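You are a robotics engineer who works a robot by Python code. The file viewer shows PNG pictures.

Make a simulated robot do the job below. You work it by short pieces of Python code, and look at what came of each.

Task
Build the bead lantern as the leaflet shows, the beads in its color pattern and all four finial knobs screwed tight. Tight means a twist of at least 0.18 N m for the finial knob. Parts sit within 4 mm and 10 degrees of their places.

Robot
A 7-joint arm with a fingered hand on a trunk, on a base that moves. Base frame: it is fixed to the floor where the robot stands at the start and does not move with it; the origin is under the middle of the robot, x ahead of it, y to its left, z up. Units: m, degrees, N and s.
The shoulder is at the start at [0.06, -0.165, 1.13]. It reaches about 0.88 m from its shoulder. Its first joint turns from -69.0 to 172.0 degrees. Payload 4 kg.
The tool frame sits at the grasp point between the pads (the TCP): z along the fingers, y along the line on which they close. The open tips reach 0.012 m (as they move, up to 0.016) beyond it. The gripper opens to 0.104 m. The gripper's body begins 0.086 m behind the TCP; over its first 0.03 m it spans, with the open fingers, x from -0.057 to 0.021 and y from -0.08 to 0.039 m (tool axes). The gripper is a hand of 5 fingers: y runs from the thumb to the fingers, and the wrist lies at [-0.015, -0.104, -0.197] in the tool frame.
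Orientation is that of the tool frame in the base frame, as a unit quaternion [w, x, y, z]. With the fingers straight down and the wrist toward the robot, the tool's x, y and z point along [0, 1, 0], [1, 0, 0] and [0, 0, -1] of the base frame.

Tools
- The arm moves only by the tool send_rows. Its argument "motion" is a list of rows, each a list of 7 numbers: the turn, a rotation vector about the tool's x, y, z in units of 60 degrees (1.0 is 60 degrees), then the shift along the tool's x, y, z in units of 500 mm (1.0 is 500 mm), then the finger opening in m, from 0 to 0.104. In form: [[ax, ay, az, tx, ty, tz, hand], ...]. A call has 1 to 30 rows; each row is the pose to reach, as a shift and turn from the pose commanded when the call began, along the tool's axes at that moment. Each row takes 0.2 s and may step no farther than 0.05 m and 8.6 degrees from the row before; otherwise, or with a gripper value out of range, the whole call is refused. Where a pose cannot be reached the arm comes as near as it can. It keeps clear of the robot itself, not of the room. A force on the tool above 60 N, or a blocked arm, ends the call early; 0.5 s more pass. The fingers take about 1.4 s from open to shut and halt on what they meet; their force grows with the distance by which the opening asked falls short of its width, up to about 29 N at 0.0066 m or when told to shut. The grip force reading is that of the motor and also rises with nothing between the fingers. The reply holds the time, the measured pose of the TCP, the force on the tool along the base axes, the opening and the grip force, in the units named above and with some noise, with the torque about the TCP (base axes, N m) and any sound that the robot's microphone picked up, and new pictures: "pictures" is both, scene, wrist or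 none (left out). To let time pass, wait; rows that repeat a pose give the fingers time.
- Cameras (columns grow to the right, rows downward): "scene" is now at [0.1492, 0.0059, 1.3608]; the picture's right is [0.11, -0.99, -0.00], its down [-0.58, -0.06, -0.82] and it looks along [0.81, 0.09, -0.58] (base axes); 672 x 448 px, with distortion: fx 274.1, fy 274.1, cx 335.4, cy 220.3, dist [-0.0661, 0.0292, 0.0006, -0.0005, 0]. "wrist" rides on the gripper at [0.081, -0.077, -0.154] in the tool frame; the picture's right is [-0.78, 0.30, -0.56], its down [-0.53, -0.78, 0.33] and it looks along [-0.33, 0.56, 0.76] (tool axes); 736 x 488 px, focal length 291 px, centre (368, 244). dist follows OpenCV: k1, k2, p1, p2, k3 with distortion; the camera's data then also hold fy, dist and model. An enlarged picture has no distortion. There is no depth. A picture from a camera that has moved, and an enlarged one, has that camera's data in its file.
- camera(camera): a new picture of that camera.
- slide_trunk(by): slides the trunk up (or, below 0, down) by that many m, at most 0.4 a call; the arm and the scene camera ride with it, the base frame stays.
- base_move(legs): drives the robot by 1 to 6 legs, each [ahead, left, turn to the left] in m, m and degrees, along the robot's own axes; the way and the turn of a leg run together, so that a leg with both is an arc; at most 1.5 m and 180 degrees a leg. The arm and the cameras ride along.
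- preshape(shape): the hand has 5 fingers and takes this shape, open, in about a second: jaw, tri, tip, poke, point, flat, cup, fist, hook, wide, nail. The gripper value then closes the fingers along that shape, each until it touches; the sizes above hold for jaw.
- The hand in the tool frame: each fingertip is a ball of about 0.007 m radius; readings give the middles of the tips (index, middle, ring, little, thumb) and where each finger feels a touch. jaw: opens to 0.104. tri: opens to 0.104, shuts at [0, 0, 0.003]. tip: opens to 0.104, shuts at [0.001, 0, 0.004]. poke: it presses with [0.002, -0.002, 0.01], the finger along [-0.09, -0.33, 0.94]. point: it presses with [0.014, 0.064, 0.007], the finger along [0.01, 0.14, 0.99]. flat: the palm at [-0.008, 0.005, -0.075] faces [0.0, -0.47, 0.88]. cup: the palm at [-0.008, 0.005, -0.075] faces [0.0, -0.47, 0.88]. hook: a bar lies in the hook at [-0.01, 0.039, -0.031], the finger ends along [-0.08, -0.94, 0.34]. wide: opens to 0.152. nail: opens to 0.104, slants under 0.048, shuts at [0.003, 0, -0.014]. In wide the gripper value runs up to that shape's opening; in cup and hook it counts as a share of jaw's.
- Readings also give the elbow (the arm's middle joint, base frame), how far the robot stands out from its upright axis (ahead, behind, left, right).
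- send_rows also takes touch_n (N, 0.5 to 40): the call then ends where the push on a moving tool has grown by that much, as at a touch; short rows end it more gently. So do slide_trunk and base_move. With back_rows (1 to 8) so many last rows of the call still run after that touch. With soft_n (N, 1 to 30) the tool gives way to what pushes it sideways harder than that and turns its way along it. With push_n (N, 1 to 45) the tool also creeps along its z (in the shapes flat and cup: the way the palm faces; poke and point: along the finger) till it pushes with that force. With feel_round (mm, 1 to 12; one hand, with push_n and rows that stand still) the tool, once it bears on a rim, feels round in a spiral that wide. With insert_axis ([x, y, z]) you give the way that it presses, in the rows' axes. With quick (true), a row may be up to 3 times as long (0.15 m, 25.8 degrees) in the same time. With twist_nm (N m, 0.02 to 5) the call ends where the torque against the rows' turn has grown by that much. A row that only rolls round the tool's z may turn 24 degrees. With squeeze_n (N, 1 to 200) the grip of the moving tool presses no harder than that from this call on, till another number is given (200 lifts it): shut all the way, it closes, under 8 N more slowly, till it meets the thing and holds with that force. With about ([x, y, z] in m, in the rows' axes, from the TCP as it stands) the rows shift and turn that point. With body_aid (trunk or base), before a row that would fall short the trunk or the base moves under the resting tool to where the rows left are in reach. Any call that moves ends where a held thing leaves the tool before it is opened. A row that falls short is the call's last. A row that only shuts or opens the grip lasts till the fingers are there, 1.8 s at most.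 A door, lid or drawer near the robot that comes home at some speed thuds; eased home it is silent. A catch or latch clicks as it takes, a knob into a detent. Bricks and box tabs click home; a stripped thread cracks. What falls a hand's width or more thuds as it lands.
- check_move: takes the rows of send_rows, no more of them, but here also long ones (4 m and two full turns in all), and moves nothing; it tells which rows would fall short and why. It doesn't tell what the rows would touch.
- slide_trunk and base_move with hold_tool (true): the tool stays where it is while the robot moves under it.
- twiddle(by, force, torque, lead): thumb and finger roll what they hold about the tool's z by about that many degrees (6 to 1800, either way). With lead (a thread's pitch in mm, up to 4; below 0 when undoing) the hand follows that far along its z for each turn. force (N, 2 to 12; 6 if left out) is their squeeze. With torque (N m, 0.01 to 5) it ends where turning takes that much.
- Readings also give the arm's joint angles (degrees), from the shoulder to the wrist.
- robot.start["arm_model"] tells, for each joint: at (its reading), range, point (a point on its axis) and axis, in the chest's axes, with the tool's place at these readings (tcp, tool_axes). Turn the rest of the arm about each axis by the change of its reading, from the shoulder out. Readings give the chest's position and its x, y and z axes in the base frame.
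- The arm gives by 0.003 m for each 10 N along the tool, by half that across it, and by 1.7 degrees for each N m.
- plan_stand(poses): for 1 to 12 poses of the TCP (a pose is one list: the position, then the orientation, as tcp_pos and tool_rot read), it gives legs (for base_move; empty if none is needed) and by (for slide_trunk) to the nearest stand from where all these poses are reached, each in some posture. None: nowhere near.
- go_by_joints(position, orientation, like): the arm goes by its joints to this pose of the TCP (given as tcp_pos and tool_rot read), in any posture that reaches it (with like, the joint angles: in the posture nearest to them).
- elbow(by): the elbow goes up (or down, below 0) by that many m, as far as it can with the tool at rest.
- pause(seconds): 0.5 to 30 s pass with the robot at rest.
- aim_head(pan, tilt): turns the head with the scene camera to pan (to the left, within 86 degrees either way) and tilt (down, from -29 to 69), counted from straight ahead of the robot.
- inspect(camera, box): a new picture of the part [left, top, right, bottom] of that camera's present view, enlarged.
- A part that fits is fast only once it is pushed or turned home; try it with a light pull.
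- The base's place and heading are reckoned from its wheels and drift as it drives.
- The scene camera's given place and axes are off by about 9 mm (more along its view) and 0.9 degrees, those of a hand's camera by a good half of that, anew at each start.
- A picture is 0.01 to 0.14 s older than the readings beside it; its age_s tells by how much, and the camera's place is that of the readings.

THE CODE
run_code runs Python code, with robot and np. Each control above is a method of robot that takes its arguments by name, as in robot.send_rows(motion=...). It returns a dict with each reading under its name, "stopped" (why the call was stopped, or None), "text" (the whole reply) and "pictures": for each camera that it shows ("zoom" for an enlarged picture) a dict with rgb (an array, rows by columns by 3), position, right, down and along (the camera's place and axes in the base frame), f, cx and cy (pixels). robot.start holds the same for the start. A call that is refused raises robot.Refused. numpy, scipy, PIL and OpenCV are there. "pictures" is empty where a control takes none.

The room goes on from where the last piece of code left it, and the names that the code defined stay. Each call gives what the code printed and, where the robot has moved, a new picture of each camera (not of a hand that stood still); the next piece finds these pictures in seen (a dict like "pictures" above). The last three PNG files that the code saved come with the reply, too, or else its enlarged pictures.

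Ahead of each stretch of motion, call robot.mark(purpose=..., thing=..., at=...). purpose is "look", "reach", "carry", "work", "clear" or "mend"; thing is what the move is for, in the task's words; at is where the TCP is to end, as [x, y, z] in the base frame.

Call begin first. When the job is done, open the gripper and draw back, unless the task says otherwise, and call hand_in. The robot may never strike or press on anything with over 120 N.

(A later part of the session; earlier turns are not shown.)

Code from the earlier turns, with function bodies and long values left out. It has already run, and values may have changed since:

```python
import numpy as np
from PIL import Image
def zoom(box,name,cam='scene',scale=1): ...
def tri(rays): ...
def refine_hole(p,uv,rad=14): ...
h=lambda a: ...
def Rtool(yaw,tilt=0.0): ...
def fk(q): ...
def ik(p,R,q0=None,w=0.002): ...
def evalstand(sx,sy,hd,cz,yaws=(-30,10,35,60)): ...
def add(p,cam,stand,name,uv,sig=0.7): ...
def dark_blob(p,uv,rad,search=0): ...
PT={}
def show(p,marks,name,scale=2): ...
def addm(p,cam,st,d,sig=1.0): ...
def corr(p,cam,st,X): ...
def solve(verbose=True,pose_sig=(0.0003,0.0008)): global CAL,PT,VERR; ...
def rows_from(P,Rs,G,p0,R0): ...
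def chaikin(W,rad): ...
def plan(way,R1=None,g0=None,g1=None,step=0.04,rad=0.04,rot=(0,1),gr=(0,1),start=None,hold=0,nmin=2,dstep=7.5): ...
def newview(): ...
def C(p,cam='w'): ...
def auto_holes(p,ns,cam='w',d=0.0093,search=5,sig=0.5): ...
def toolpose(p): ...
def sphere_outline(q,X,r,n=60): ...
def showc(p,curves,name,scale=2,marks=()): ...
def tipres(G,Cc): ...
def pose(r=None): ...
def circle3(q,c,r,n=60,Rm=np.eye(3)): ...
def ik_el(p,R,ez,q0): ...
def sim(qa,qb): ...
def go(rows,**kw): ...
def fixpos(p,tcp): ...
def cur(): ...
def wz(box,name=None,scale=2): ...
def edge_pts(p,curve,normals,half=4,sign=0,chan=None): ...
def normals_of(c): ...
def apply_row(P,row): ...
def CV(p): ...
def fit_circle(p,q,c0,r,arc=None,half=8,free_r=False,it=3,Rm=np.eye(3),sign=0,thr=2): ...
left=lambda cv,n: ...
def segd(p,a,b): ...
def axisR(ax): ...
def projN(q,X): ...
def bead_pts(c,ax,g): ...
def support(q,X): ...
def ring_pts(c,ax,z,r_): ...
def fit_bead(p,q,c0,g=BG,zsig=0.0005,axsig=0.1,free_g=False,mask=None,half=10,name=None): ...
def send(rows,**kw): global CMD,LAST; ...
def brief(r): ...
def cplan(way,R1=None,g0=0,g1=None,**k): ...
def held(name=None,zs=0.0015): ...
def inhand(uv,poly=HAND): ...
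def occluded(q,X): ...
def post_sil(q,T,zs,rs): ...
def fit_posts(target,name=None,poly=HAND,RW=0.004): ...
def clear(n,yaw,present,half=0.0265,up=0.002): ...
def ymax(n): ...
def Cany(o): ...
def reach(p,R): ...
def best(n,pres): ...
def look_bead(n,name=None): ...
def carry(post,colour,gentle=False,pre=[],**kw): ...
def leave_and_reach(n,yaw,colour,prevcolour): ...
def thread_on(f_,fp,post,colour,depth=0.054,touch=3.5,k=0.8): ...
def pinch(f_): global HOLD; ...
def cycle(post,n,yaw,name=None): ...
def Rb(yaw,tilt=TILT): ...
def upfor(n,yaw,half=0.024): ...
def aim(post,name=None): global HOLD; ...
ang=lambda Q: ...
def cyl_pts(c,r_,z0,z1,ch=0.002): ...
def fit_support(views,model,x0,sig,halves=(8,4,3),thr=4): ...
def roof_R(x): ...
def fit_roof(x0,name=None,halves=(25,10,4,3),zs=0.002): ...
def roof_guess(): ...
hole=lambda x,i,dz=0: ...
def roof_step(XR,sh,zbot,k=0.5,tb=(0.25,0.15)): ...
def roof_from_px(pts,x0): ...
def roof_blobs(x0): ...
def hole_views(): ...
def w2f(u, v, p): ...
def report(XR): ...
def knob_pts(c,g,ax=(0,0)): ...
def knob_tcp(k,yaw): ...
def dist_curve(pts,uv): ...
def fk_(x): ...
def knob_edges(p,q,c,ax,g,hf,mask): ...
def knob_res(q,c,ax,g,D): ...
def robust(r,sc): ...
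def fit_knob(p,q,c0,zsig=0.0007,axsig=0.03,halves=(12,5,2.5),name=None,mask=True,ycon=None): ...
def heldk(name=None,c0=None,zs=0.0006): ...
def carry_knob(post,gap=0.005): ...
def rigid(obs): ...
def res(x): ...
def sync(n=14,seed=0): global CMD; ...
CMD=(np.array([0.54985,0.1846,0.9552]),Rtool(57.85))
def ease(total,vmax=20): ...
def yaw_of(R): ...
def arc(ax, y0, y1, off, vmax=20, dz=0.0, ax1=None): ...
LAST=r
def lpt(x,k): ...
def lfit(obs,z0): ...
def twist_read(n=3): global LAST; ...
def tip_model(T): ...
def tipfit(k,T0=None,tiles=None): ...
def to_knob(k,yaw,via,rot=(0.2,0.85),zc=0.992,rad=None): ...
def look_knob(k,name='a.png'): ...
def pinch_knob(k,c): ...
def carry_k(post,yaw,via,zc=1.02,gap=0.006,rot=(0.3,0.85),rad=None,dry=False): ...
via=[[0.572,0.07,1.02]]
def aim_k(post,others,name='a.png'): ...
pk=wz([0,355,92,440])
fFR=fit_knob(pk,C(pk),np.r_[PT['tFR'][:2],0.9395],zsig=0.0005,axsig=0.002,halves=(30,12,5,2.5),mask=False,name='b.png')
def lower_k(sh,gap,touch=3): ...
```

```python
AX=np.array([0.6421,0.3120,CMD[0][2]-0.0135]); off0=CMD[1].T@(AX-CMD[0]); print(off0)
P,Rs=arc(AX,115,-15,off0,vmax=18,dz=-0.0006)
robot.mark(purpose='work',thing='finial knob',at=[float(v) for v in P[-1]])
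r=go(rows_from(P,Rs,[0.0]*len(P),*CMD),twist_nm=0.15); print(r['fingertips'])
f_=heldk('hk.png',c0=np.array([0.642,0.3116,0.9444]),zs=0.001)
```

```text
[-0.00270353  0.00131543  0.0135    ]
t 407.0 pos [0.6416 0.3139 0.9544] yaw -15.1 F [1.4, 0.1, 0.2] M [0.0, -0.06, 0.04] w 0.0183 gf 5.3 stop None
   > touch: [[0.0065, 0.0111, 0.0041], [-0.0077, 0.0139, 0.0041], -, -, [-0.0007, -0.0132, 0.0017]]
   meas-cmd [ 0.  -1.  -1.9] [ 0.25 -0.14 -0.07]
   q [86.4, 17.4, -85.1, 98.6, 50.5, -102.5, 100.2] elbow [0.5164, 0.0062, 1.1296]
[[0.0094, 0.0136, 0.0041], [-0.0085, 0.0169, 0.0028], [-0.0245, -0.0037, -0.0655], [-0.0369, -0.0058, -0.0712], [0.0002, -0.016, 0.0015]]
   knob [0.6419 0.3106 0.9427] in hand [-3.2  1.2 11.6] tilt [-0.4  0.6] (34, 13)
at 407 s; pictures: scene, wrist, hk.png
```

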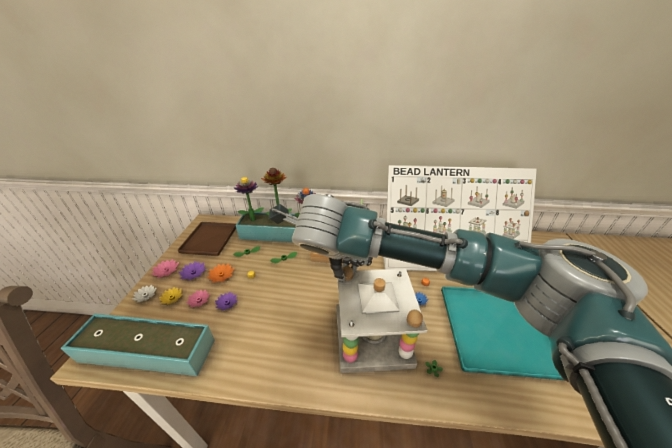

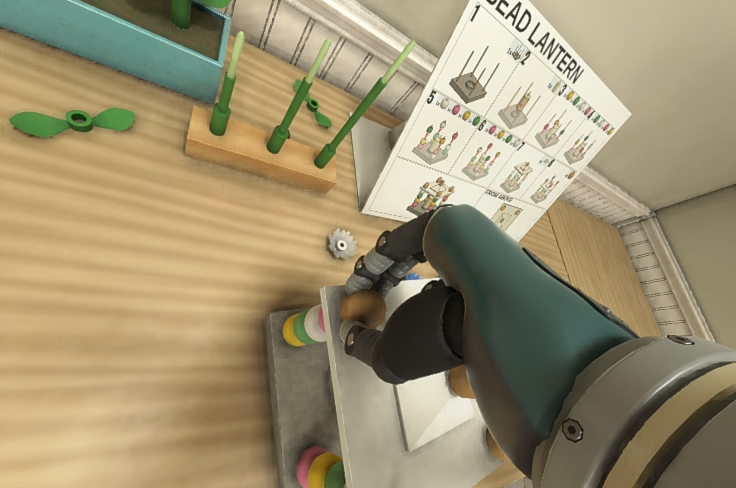

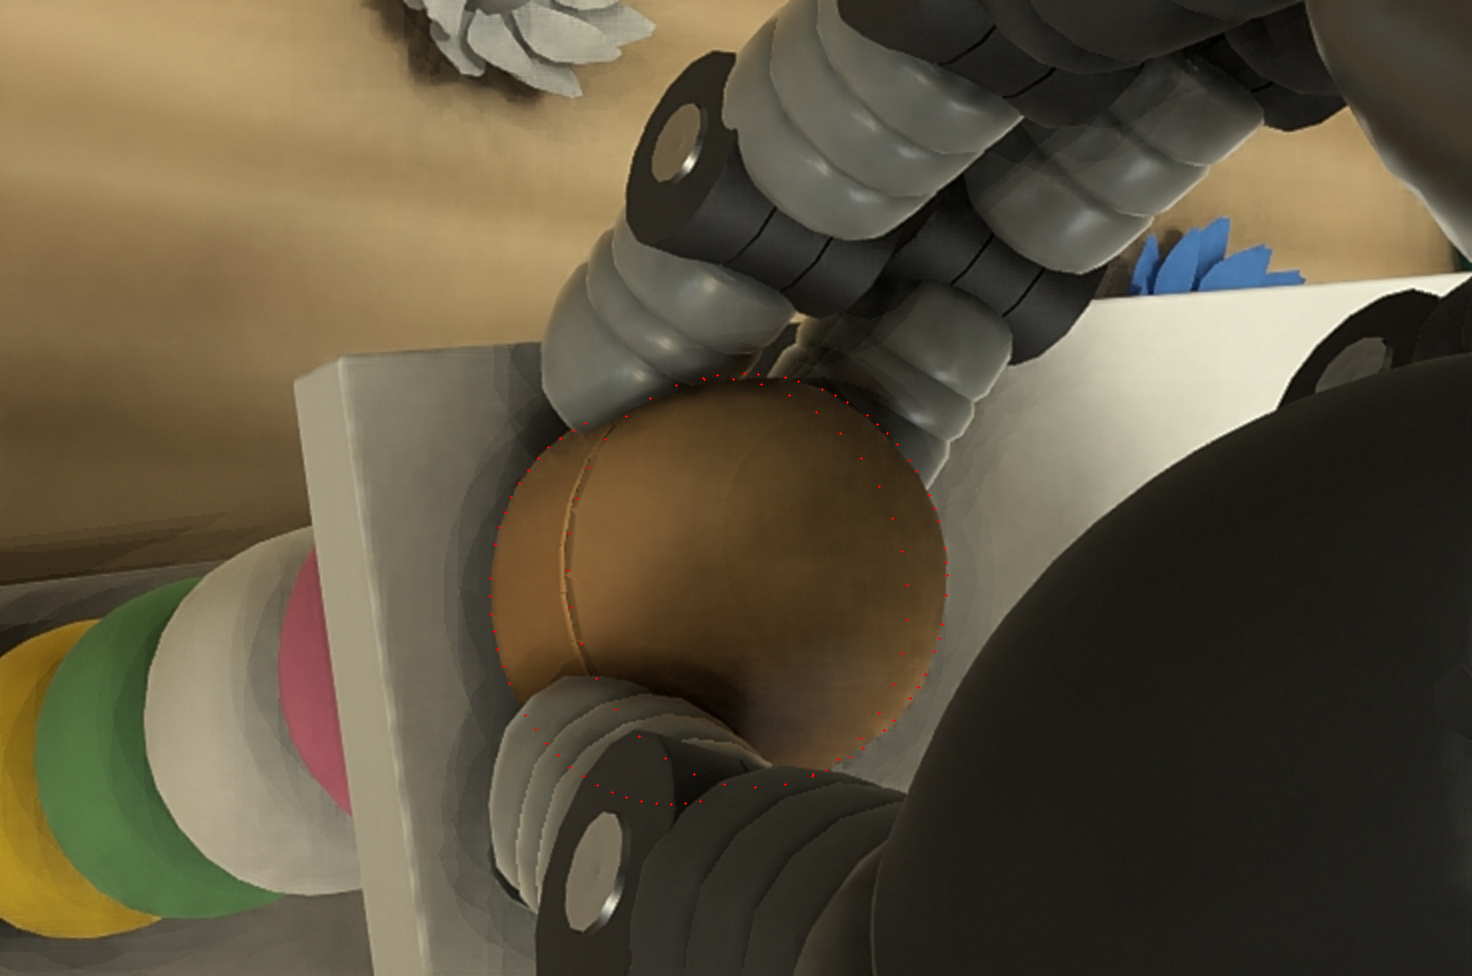

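```python
OFF=np.array([-0.0017,0.0002,0.0135]); TURNED=130
def stroke(hi=135,lo=-15,op=0.032,znext=None,sq=8,turn=True,**kw):
    global AX,TURNED
    p0,R0=CMD; y0=yaw_of(R0); a0=p0+R0@OFF
    if znext is not None: AX=np.r_[AX[:2],znext]
    P,Rs=arc(a0,y0,hi,OFF,vmax=23.5,ax1=AX)
    P=[p0]+P+[P[-1]]; Rs=[R0]+Rs+[Rs[-1]]; G=[op]*(len(P)-1)+[0.0]
    if turn:
        dz=-0.001*(hi-lo)/360; P2,R2=arc(AX,hi,lo,OFF,vmax=21,dz=dz); P+=P2; Rs+=R2; G+=[0.0]*len(P2); AX=AX+[0,0,dz]; TURNED+=hi-lo
    robot.mark(purpose='work',thing='finial knob',at=[float(v) for v in P[-1]])
    return go(rows_from(P,Rs,G,p0,R0),squeeze_n=sq,**kw)
AX=np.array([0.6422,0.3117,0.9438])
for i in range(2):
    r=stroke()
    if r['stopped'] or r['moment'][2]>0.07 or np.hypot(*r['ft_force'][:2])>4: break
f_=heldk('hk.png',c0=np.array([0.642,0.3116,0.9434]),zs=0.001); print(TURNED)
z=zoom([310,230,470,380],'s1.png')
```

```text
t 413.3 pos [0.6428 0.313  0.9554] yaw -15.0 F [-1.3, 0.1, 0.5] M [-0.04, 0.01, 0.05] w 0.0222 gf 7.9 stop None
   > touch: [[0.0057, 0.0115, 0.0044], [-0.0067, 0.0134, 0.0032], -, -, [-0.0007, -0.0143, 0.0027]]
   meas-cmd [ 0.4 -0.4 -1.5] [ 0.3  -0.35  0.03]
   q [89.2, 17.7, -88.1, 98.7, 52.9, -100.5, 101.7] elbow [0.5163, 0.0054, 1.1458]
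t 419.3 pos [0.6426 0.3129 0.9553] yaw -14.8 F [-1.9, -0.6, -0.2] M [-0.02, 0.0, 0.01] w 0.0216 gf 7.5 stop None
   > touch: [[0.0054, 0.0117, 0.0043], [-0.0055, 0.0129, 0.0029], -, -, [-0.0005, -0.0133, 0.0019]]
   meas-cmd [ 0.2 -0.5 -1.1] [ 0.37 -0.54  0.21]
   q [92.4, 17.8, -90.6, 98.9, 55.7, -98.9, 102.8] elbow [0.5167, 0.006, 1.1533]
   knob [0.6425 0.3107 0.9426] in hand [-2.2  0.3 12.7] tilt [-0.7  0.2] (40, 15)
430
at 419 s; pictures: scene, wrist, hk.png, s1.png
```

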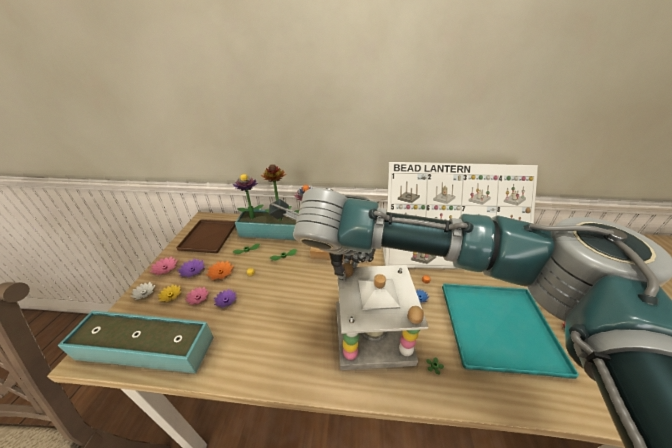

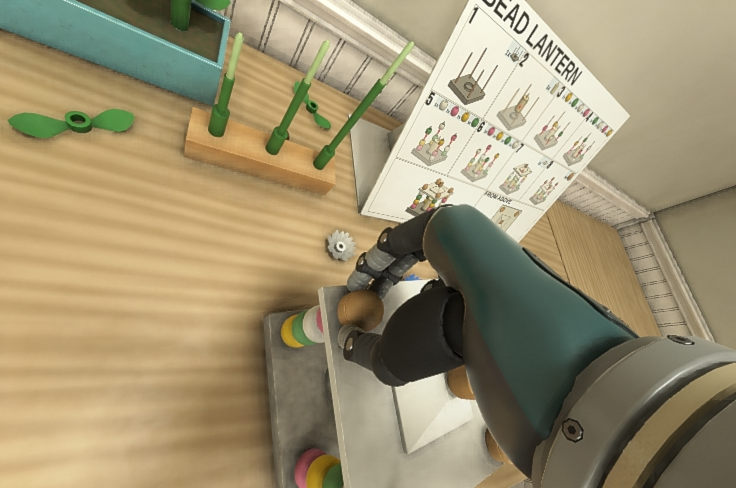

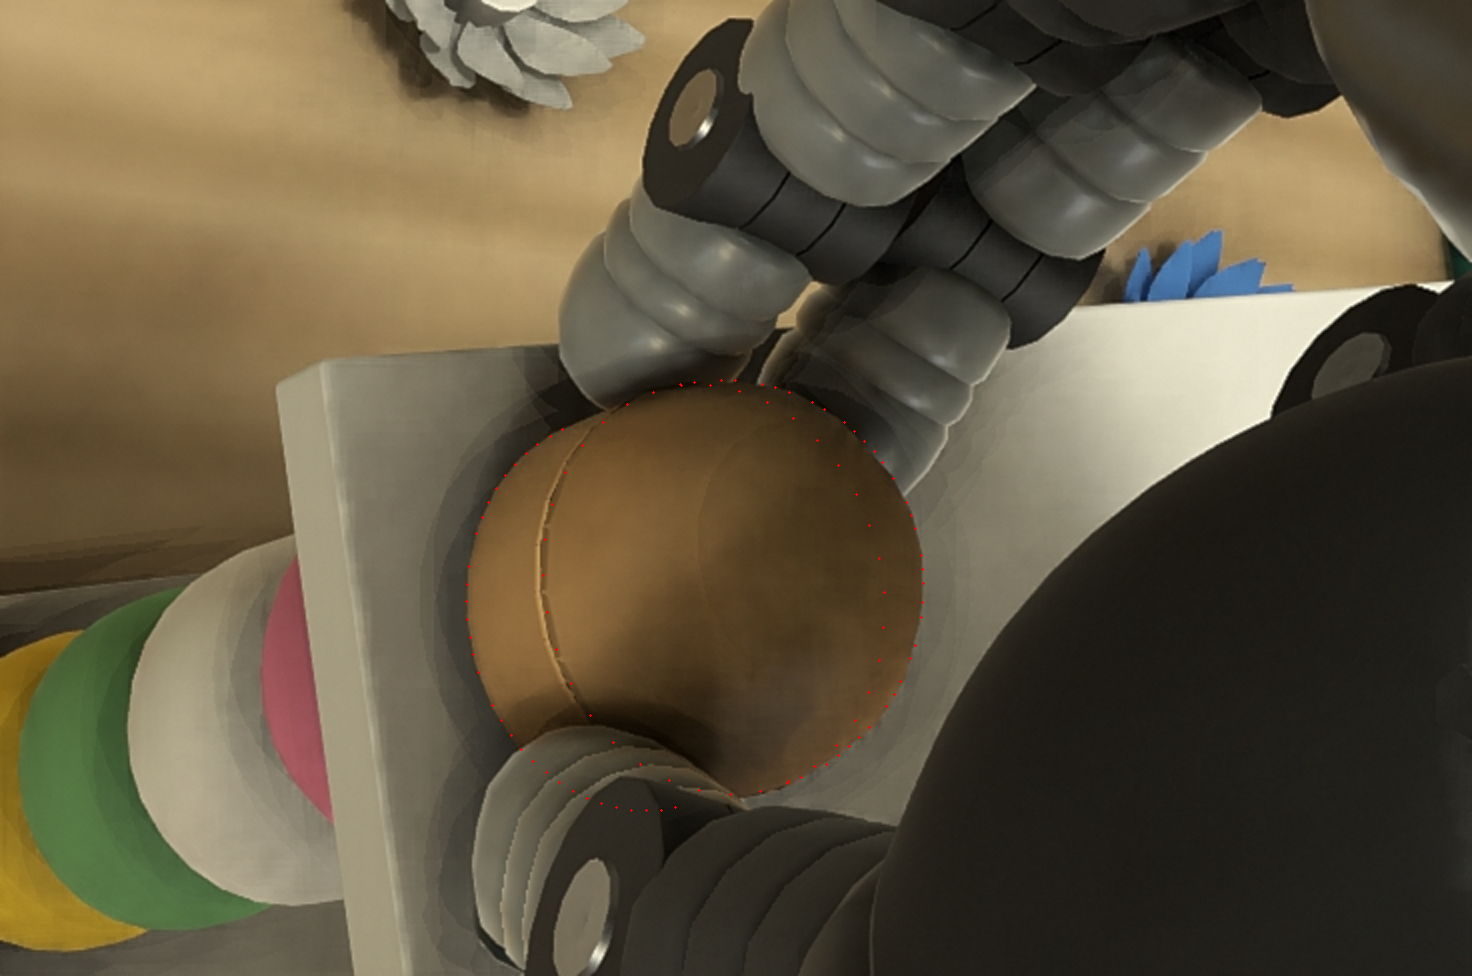

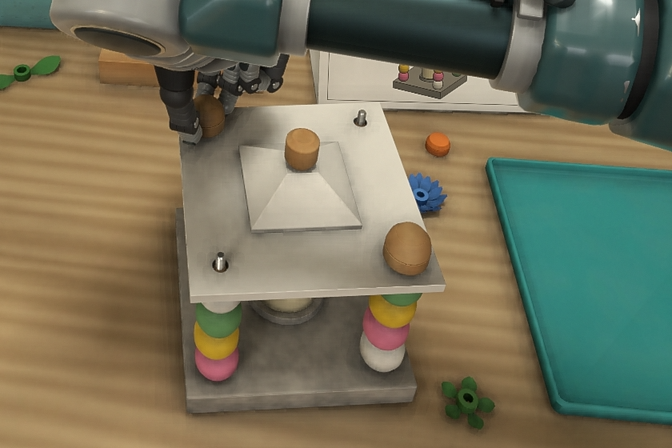

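```python
AX[0]-=0.0002
for i in range(5):
    r=stroke(); print('   turned',TURNED)
    if r['stopped'] or r['moment'][2]>0.07 or np.hypot(*r['ft_force'][:2])>4: break
f_=heldk('hk.png',c0=np.array([0.642,0.311,0.941]),zs=0.001); print(TURNED)
z=zoom([310,230,470,380],'s1.png')
```

```text
t 425.4 pos [0.6422 0.3131 0.955 ] yaw -15.0 F [-1.6, -1.3, 0.8] M [0.01, 0.02, 0.0] w 0.0223 gf 8.4 stop None
   > touch: [[0.0067, 0.0123, 0.003], [-0.0073, 0.013, 0.0036], -, -, [0.0003, -0.013, 0.0028]]
   meas-cmd [-0.1 -0.3 -1.1] [ 0.52 -0.19 -0.05]
   q [93.2, 17.9, -90.8, 98.8, 56.8, -98.7, 102.9] elbow [0.5167, 0.006, 1.1533]
   turned 580
t 431.4 pos [0.6424 0.313  0.955 ] yaw -15.0 F [-1.6, -0.2, -0.7] M [0.0, 0.03, 0.03] w 0.0207 gf 6.5 stop None
   > touch: [[0.0074, 0.0124, 0.0039], [-0.0069, 0.0137, 0.0033], -, -, [-0.001, -0.0136, 0.003]]
   meas-cmd [ 0.2 -0.4 -0.6] [ 0.32 -0.32 -0.01]
   q [92.8, 17.9, -90.6, 98.8, 56.2, -98.9, 102.9] elbow [0.5167, 0.006, 1.1533]
   turned 730
t 437.5 pos [0.6427 0.3131 0.9551] yaw -15.2 F [0.3, 0.1, 0.3] M [-0.01, -0.05, 0.04] w 0.02 gf 8.3 stop None
   > touch: [[0.0065, 0.0104, 0.0038], [-0.0085, 0.0128, 0.0035], -, -, [-0.0013, -0.0142, 0.0016]]
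   meas-cmd [ 0.5 -0.3 -0.1] [ 0.41 -0.04 -0.15]
   q [91.6, 17.7, -89.7, 98.6, 55.4, -99.5, 102.4] elbow [0.5145, 0.0071, 1.1488]
   turned 880
t 443.6 pos [0.643  0.3136 0.9543] yaw -14.9 F [0.6, 1.1, -0.9] M [0.01, -0.02, 0.05] w 0.0212 gf 8.1 stop None
   > touch: [[0.0073, 0.0111, 0.0039], [-0.0069, 0.0127, 0.004], -, -, [0.0009, -0.0144, 0.0032]]
   meas-cmd [ 0.7  0.2 -0.5] [ 0.13 -0.12  0.11]
   q [93.5, 17.7, -90.2, 98.6, 57.1, -99.5, 102.3] elbow [0.5145, 0.0071, 1.1488]
   turned 1030
t 449.7 pos [0.6428 0.3139 0.9547] yaw -14.8 F [0.2, 0.3, -0.2] M [0.0, -0.04, 0.06] w 0.0215 gf 8.3 stop None
   > touch: [[0.0048, 0.012, 0.0043], [-0.0062, 0.0133, 0.0036], -, -, [-0.002, -0.0145, 0.0023]]
   meas-cmd [0.6 0.5 0.3] [ 0.42 -0.25  0.17]
   q [95.4, 17.9, -90.4, 98.6, 58.8, -99.1, 102.2] elbow [0.5184, 0.0088, 1.1444]
   turned 1180
   knob [0.6428 0.3116 0.9417] in hand [-2.4  0.5 13. ] tilt [-0.8  0.4] (41, 15)
1180
at 450 s; pictures: scene, wrist, hk.png, s1.png
```

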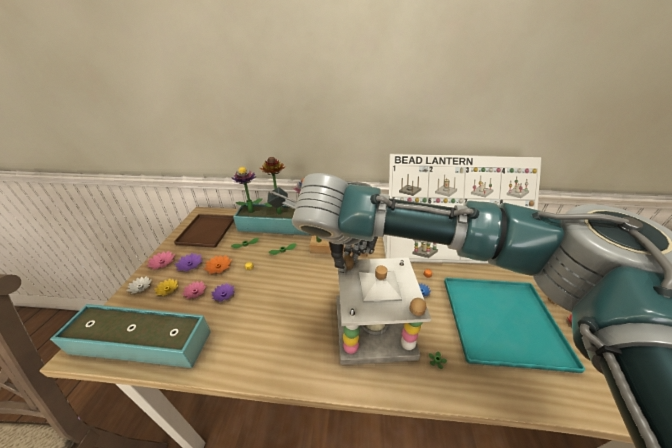

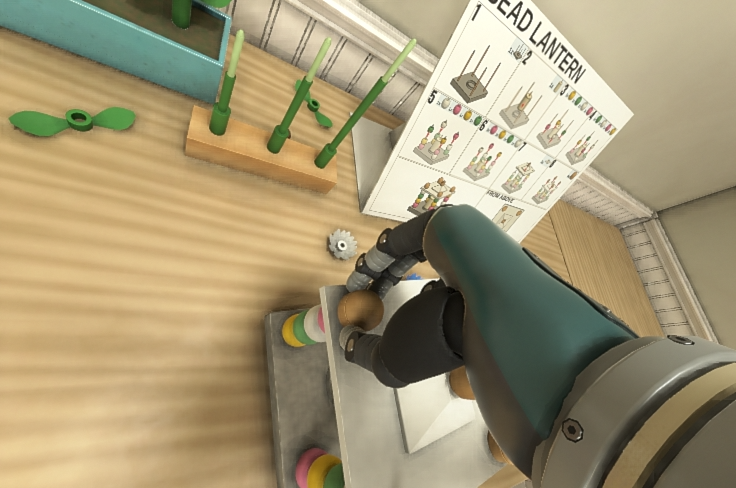

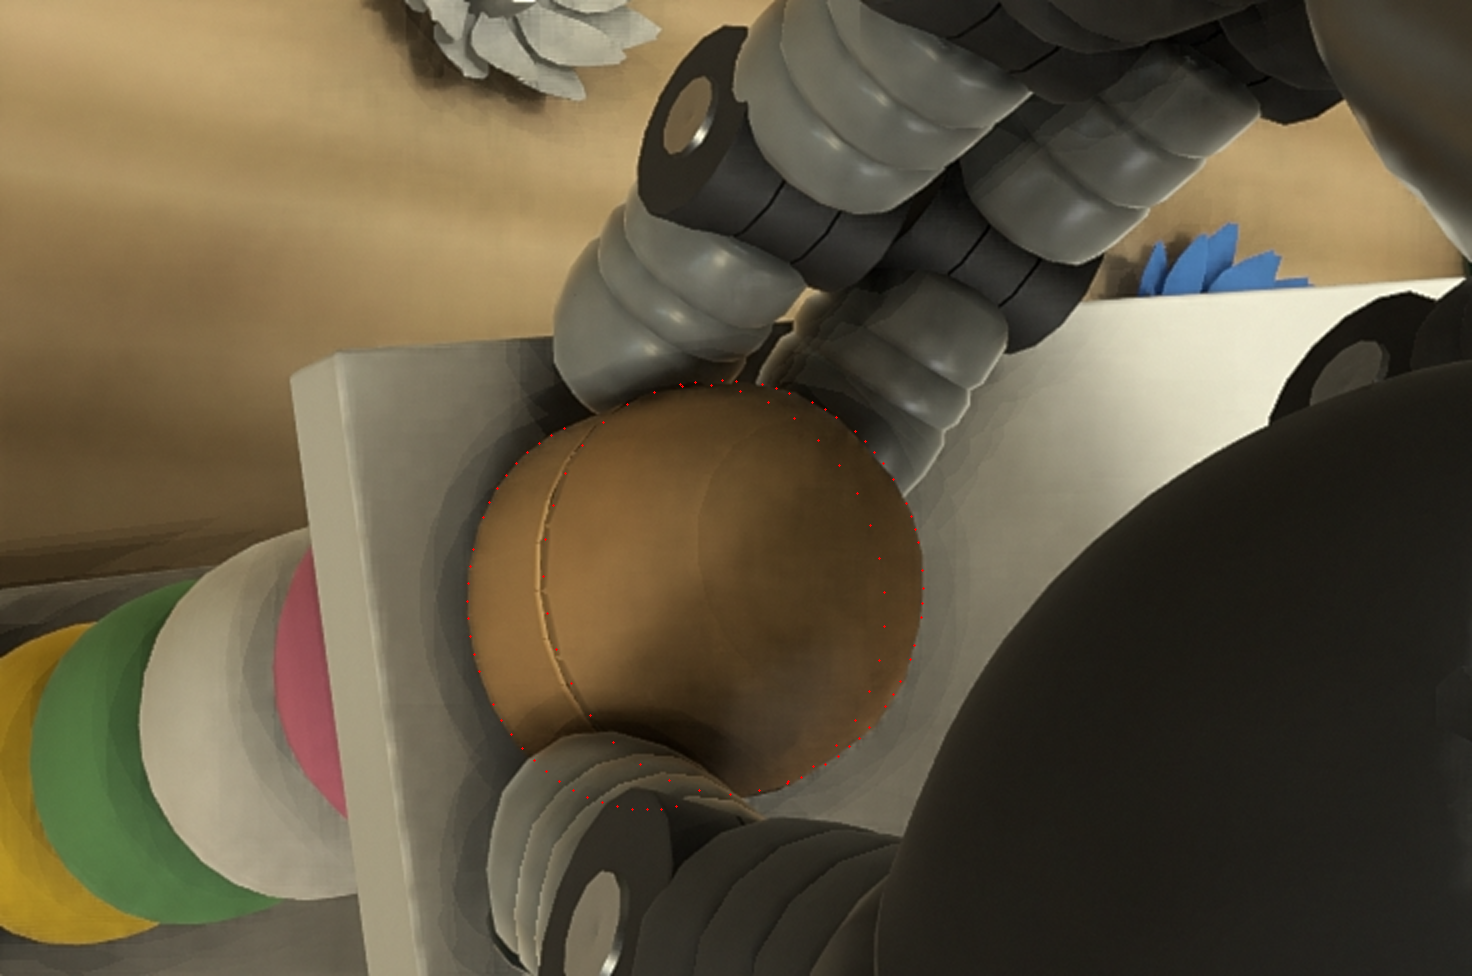

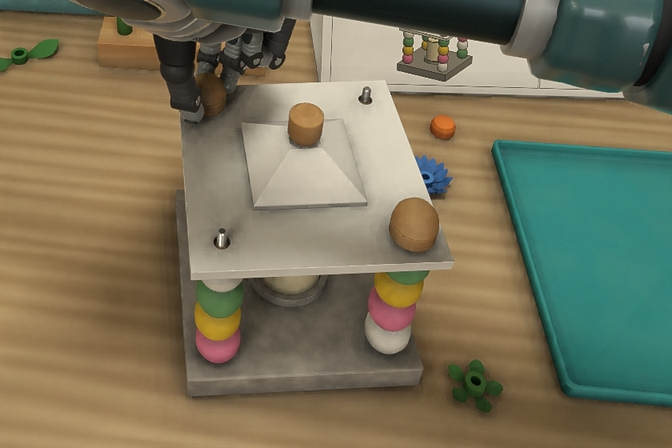

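```python
def tighten(hi=120,lo=-15,nm=0.2,rate=11,regrip=True):
    global TURNED
    if regrip: stroke(hi=hi,sq=25,turn=False)
    y0=yaw_of(CMD[1]); ys=y0-np.minimum(np.cumsum([rate*0.5]+[rate]*28),y0-lo); ys=ys[:int(np.argmin(ys))+1]
    Rs=[Rtool(v) for v in ys]; P=[AX-R@OFF for R in Rs]
    robot.mark(purpose='work',thing='finial knob',at=[float(v) for v in P[-1]])
    r=go(rows_from(P,Rs,[0.0]*len(P),*CMD),twist_nm=nm)
    if r['stopped']: sync()
    TURNED+=y0-yaw_of(CMD[1]); print('   turned',round(TURNED)); return r
AX=np.array([0.6421,0.3118,0.9410])
r=tighten()
print(r['fingertips'])
if r['moment'][2]>0.13: twist_read(3)
f_=heldk('hk.png',c0=np.array([0.642,0.311,0.940]),zs=0.001)
z=zoom([310,230,470,380],'s1.png')
```

```text
t 454.1 pos [0.6394 0.3102 0.9539] yaw 120.1 F [-1.7, 0.2, -0.2] M [0.01, -0.03, 0.02] w 0.0196 gf 17.3 stop None
   > touch: [[0.0062, 0.0106, 0.0043], [-0.0069, 0.0127, 0.0041], -, -, [-0.0006, -0.0129, 0.0032]]
   meas-cmd [-1.4 -0.5 -0.6] [0.33 0.22 0.07]
   q [84.7, 22.6, -74.4, 70.9, 113.7, -83.5, -62.3] elbow [0.5114, -0.0239, 1.0949]
t 457.1 pos [0.6425 0.3141 0.9534] yaw -14.8 F [-0.6, 2.5, -0.4] M [0.02, -0.02, 0.13] w 0.0176 gf 25.0 stop None
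   > touch: [[0.0056, 0.0111, 0.0032], [-0.0088, 0.0122, 0.0037], -, -, [-0.0021, -0.0135, 0.003]]
   meas-cmd [ 0.1  0.6 -1.1] [ 0.42 -0.33  0.23]
   q [97.7, 17.9, -92.3, 98.5, 60.8, -97.7, 103.0] elbow [0.5153, 0.003, 1.1552]
   turned 1315
[[0.0083, 0.0144, 0.0026], [-0.0112, 0.0164, 0.0044], [-0.0254, -0.0039, -0.0649], [-0.037, -0.0059, -0.0712], [-0.0011, -0.018, 0.0029]]
   knob [0.642  0.3108 0.9403] in hand [-3.5  0.4 13.1] tilt [-0.7  0.2] (34, 13)
at 457 s; pictures: scene, wrist, hk.png, s1.png
```

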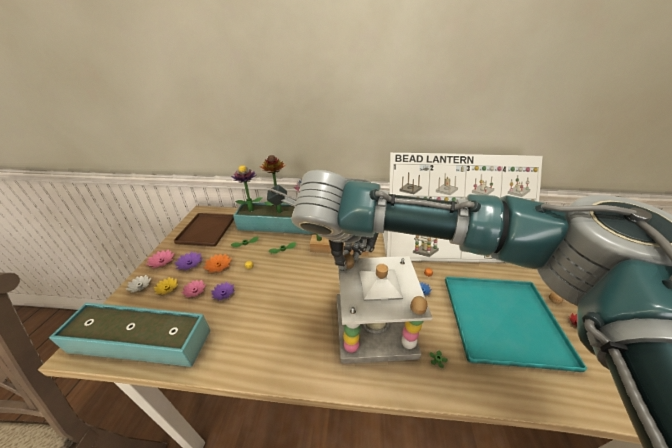

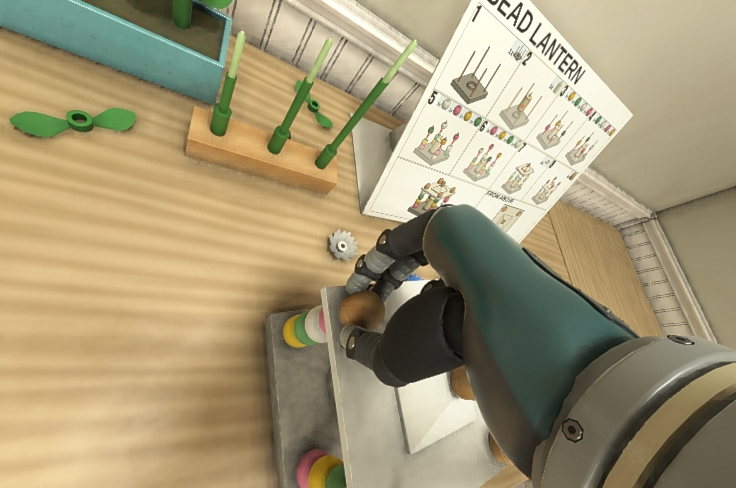

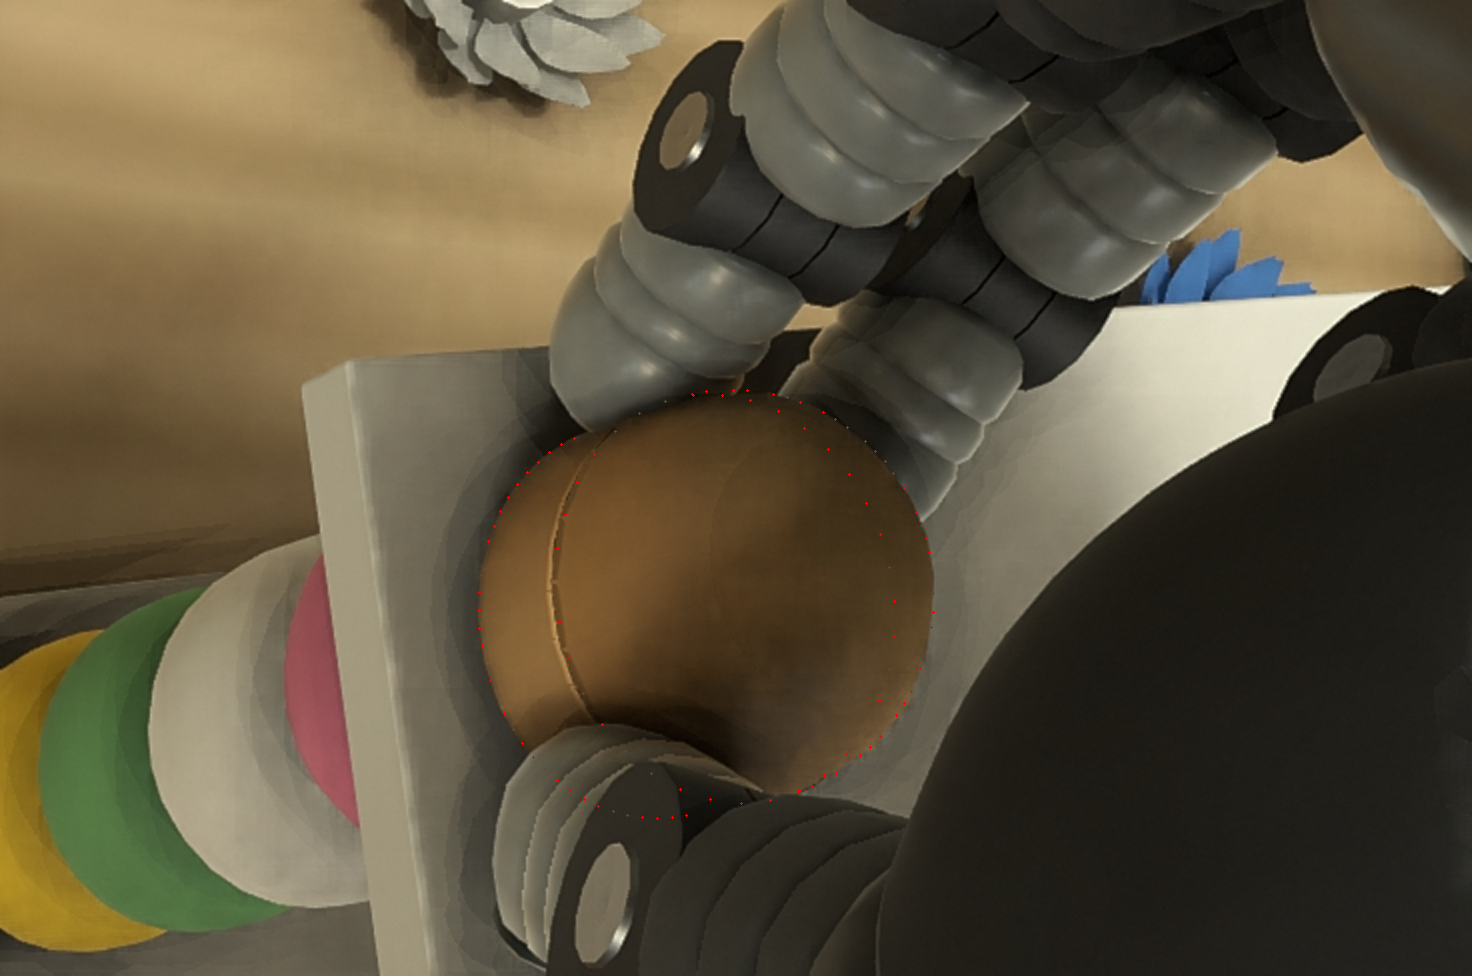

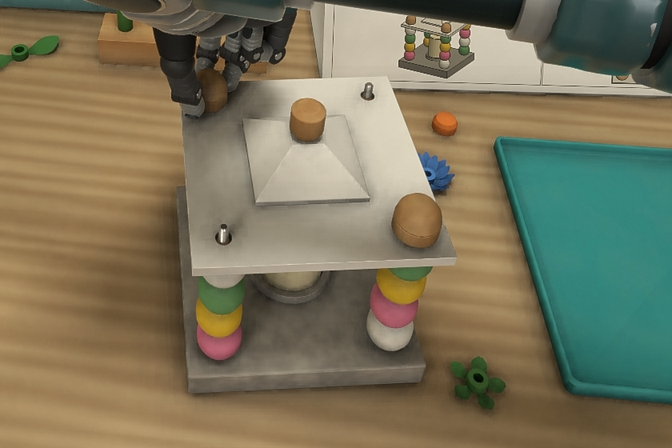

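```python
r=tighten(hi=85,lo=-15,nm=0.21,rate=7)
print(r['fingertips'])
twist_read(3)
f_=heldk('hk.png',c0=np.array([0.642,0.311,0.940]),zs=0.001)
z=zoom([310,230,470,380],'s1.png')
```

```text
t 460.7 pos [0.6393 0.3126 0.9528] yaw 85.1 F [-0.5, 0.4, 0.1] M [0.05, -0.01, 0.0] w 0.0217 gf 16.7 stop None
   > touch: [[0.0057, 0.0113, 0.0034], [-0.0074, 0.0125, 0.0034], -, -, [-0.0007, -0.0143, 0.0028]]
   meas-cmd [-1.1  0.8 -1.7] [0.18 0.07 0.07]
   q [89.4, 31.9, -81.8, 89.2, 101.5, -62.7, -20.4] elbow [0.4982, -0.0776, 1.1095]
t 466.4 pos [0.6416 0.3143 0.9544] yaw -10.1 F [0.8, 2.4, 0.2] M [-0.03, -0.05, 0.15] w 0.017 gf 25.3 stop stopped in row 15: the torque grew by the amount asked; the commanded pose is now the measured one
   > touch: [[0.0055, 0.0115, 0.0034], [-0.008, 0.014, 0.0041], -, -, [-0.0013, -0.0139, 0.0034]]
   meas-cmd [-0.4  0.8 -0.1] [ 0.43 -0.49 -0.55]
   q [98.0, 19.3, -93.1, 100.1, 60.3, -94.3, 99.4] elbow [0.5149, -0.0059, 1.1598]
sync rms mm 0.28 p [0.643  0.3138 0.9546] z [ 0.0088  0.0062 -0.9999] yaw -10.12
   turned 1410
[[0.0076, 0.0145, 0.0045], [-0.0099, 0.0163, 0.0042], [-0.0254, -0.0034, -0.0647], [-0.0375, -0.005, -0.0698], [0.0001, -0.0172, 0.0033]]
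   twist [0.15, 0.16, 0.17, 0.14] mean 0.155 F [1.07, 0.85, -0.1] gf 25.1
   knob [0.6426 0.311  0.9408] in hand [-3.2  1.5 13.5] tilt [-1.   0.5] (38, 15)
at 468 s; pictures: scene, wrist, hk.png, s1.png
```

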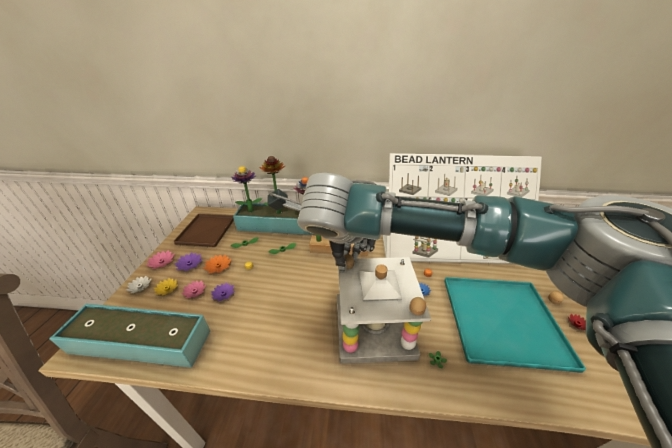

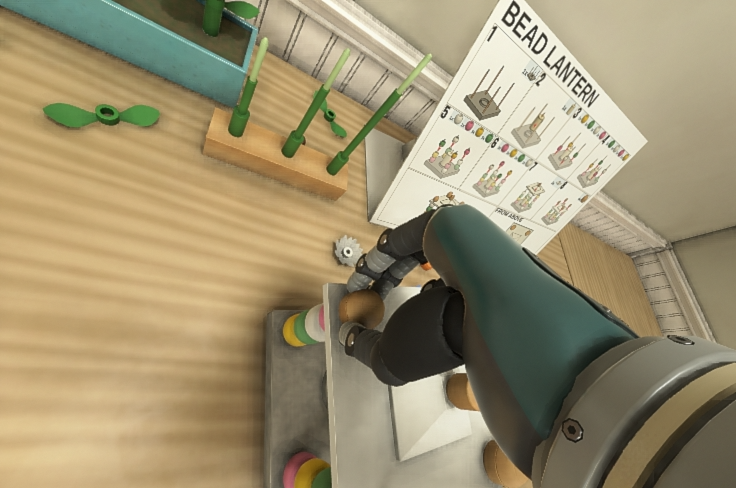

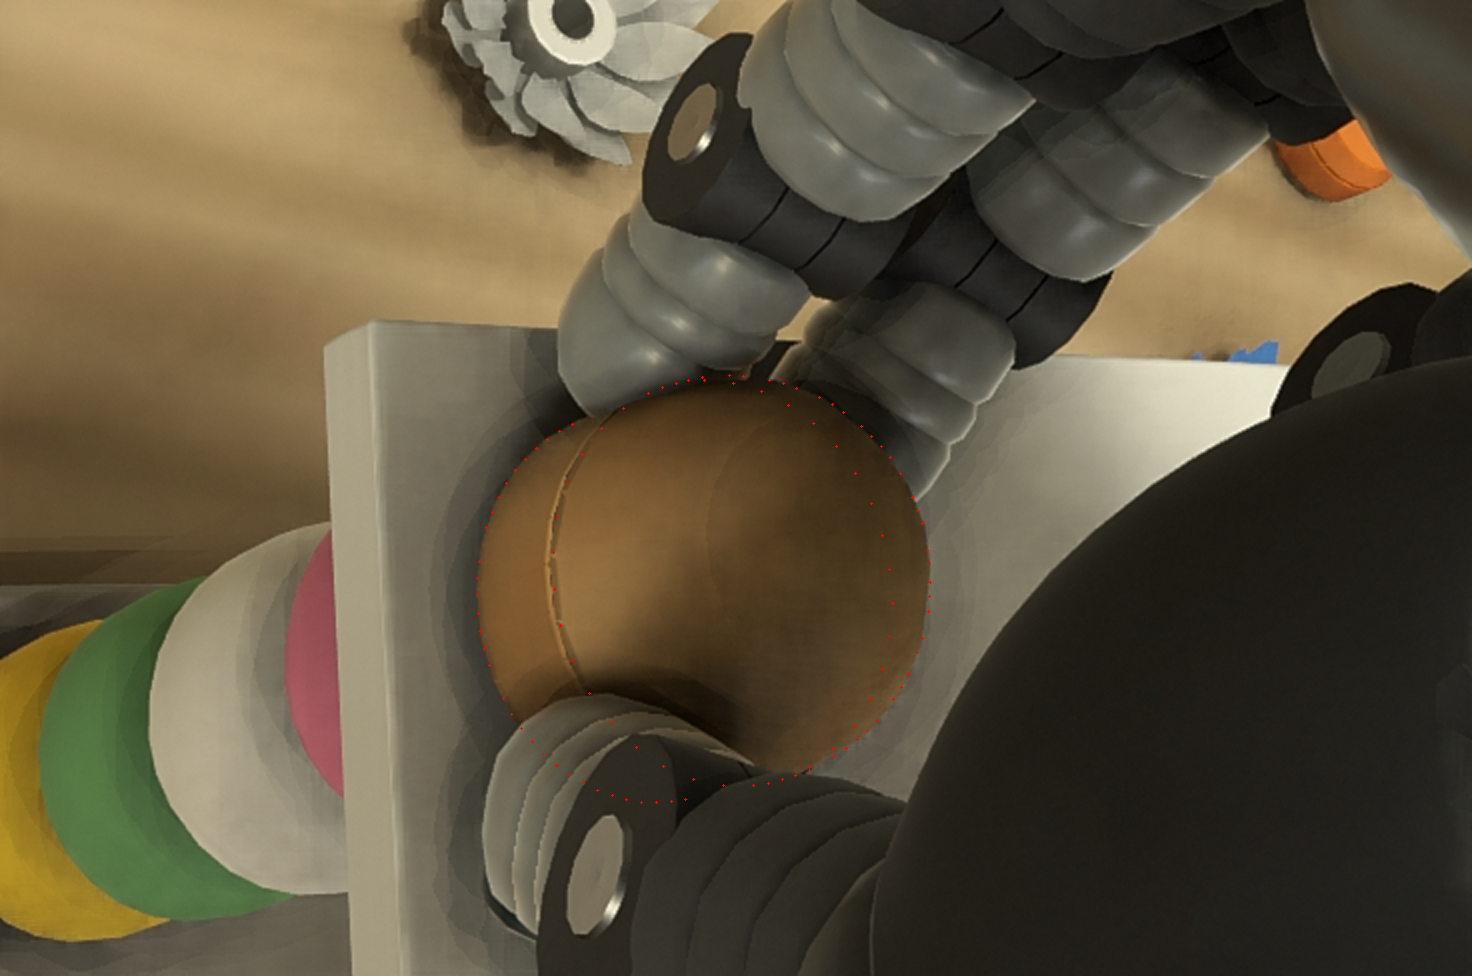

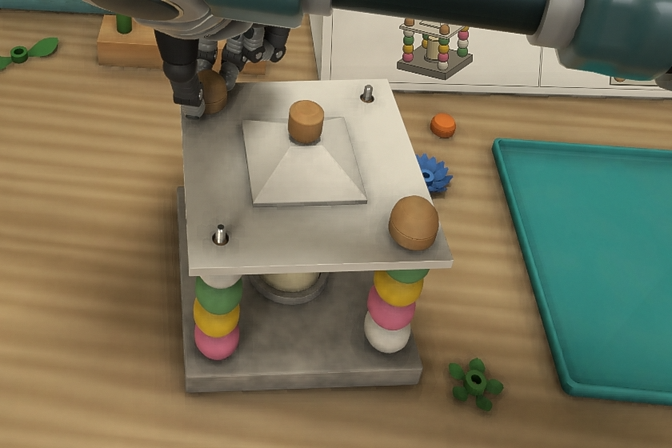

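```python
def stroke(hi=135,lo=-15,op=0.032,znext=None,sq=8,turn=True,**kw):
    global AX,TURNED
    p0,R0=CMD; y0=yaw_of(R0); a0=p0+R0@OFF
    if znext is not None: AX=np.r_[AX[:2],znext]
    P,Rs=arc(a0,y0,hi,OFF,vmax=23.5,ax1=AX)
    if np.hypot(*R0[:2,2])>0.001: P=[a0-Rtool(y0+4)@OFF]+P; Rs=[Rtool(y0+4)]+Rs
    P=[p0]+P+[P[-1]]; Rs=[R0]+Rs+[Rs[-1]]; G=[op]*(len(P)-1)+[0.0]
    if turn:
        dz=-0.001*(hi-lo)/360; P2,R2=arc(AX,hi,lo,OFF,vmax=21,dz=dz); P+=P2; Rs+=R2; G+=[0.0]*len(P2); AX=AX+[0,0,dz]; TURNED+=hi-lo
    robot.mark(purpose='work',thing='finial knob',at=[float(v) for v in P[-1]])
    return go(rows_from(P,Rs,G,p0,R0),squeeze_n=sq,**kw)
OFF=np.array([-0.0021,0.0004,0.0135]); AX=np.array([0.6422,0.3115,0.9406])
r=tighten(hi=110,lo=20,nm=0.3,rate=9)
print(r['fingertips'])
twist_read(3)
f_=heldk('hk.png',c0=np.array([0.642,0.311,0.940]),zs=0.001)
```

```text
t 472.3 pos [0.6386 0.3106 0.9531] yaw 110.0 F [-1.6, 0.3, -0.1] M [0.05, 0.06, 0.01] w 0.0218 gf 13.7 stop None
   > touch: [[0.0054, 0.0094, 0.0044], [-0.0068, 0.0131, 0.0027], -, -, [-0.0012, -0.0141, 0.0015]]
   meas-cmd [-1.7  0.2 -1. ] [-0.05 -0.02 -0.03]
   q [89.3, 26.3, -80.1, 76.8, 115.4, -75.3, -51.7] elbow [0.5096, -0.0456, 1.1062]
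t 474.2 pos [0.6381 0.3144 0.9541] yaw 66.8 F [-3.0, 3.4, 1.0] M [0.02, 0.0, 0.06] w 0.0047 gf 25.0 stop stopped in row 6: the held thing left the tool; the commanded pose is now the measured one
   meas-cmd [-2.   2.6  0. ] [ 0.34  0.18 -2.65]
   q [96.2, 33.6, -89.5, 96.5, 91.5, -56.3, 7.0] elbow [0.4935, -0.0865, 1.1298]
sync rms mm 0.42 p [0.6382 0.3139 0.9538] z [-0.0026  0.0024 -1.    ] yaw 66.93
   turned 1453
[[0.0023, 0.0076, 0.0044], [-0.0103, 0.0042, 0.0014], [-0.0252, -0.0037, -0.0656], [-0.0372, -0.0053, -0.0712], [-0.001, 0.002, -0.0031]]
   twist [0.06, -0.05, 0.04, 0.03] mean 0.02 F [-1.28, 2.16, -0.33] gf 24.7
   knob [0.642  0.3111 0.9389] in hand [-5.  -1.9 15.4] tilt [-0.2 -1. ] (14, 0)
at 476 s; pictures: scene, wrist, hk.png
```

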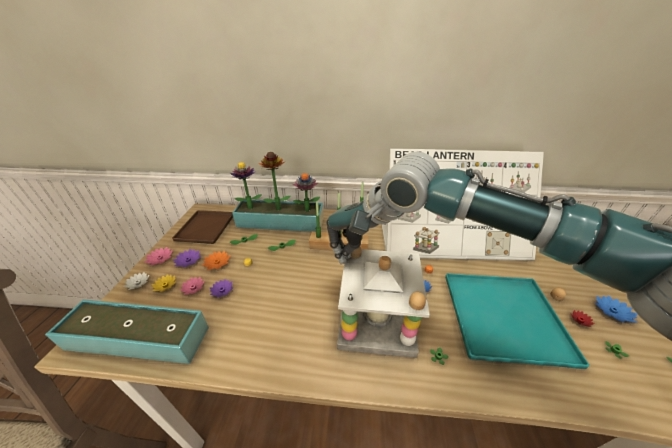

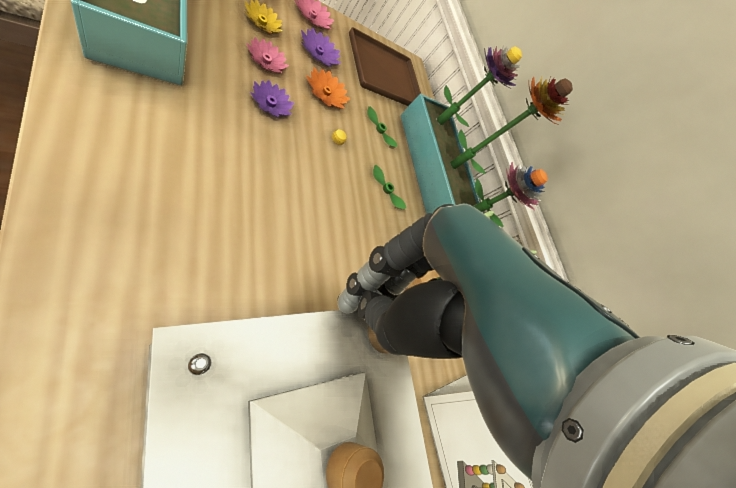

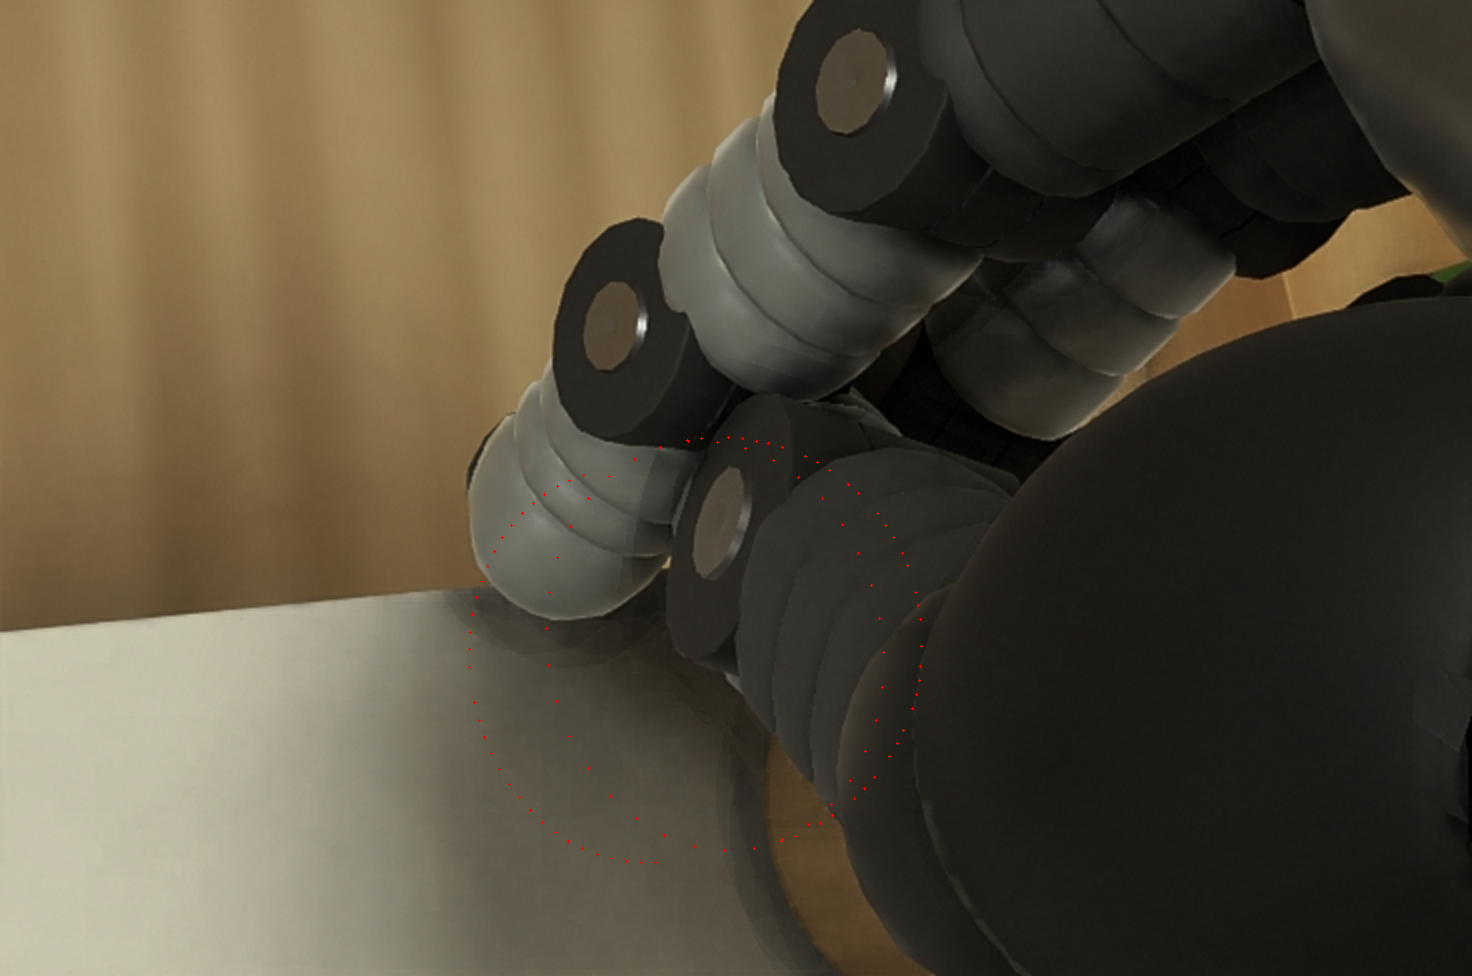

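```python
print(LAST['text'])
zs=zoom([320,225,450,365],'s1.png',scale=2)
newview(); pF=wz([168,343,230,385],'a.png',scale=1)
pw=wz([130,270,450,488],'w1.png')
```

```text
clock: 475.8
tcp_pos: [0.6386, 0.3152, 0.9545]
tool_rot: [-0.003, 0.201, 0.98, 0.001]
ft_force: [-1.0, 2.1, -1.3]
mean force: [-1.28, 2.16, -0.33]
moment: [0.06, 0.02, 0.03]
grip_width: 0.0
gripper_force: 24.7
shape: tri
fingertips: [[0.0099, -0.0004, 0.0017], [-0.0103, 0.0011, 0.0019], [-0.0248, -0.0079, -0.0631], [-0.0353, -0.0075, -0.069], [0.0009, 0.0089, -0.0028]]
joint angles: [96.1, 33.6, -89.6, 96.5, 91.4, -56.4, 7.0]
elbow: [0.4961, -0.0894, 1.1325]
trunk travel left (down, up): [-0.596, 0.314]
robot x, y, heading: [0.0885, 0.1828, 9.7]
stands out: [0.627, 0.24, 0.24, 0.403]
chest position: [0.0932, 0.1851, 1.0998]
chest axes: [[0.9858, 0.1678, -0.0029], [-0.1678, 0.9858, 0.0016], [0.0031, -0.0011, 1.0]]
head pan, tilt: [6.5, 35.4]
at 476 s; pictures: s1.png, a.png, w1.png
```

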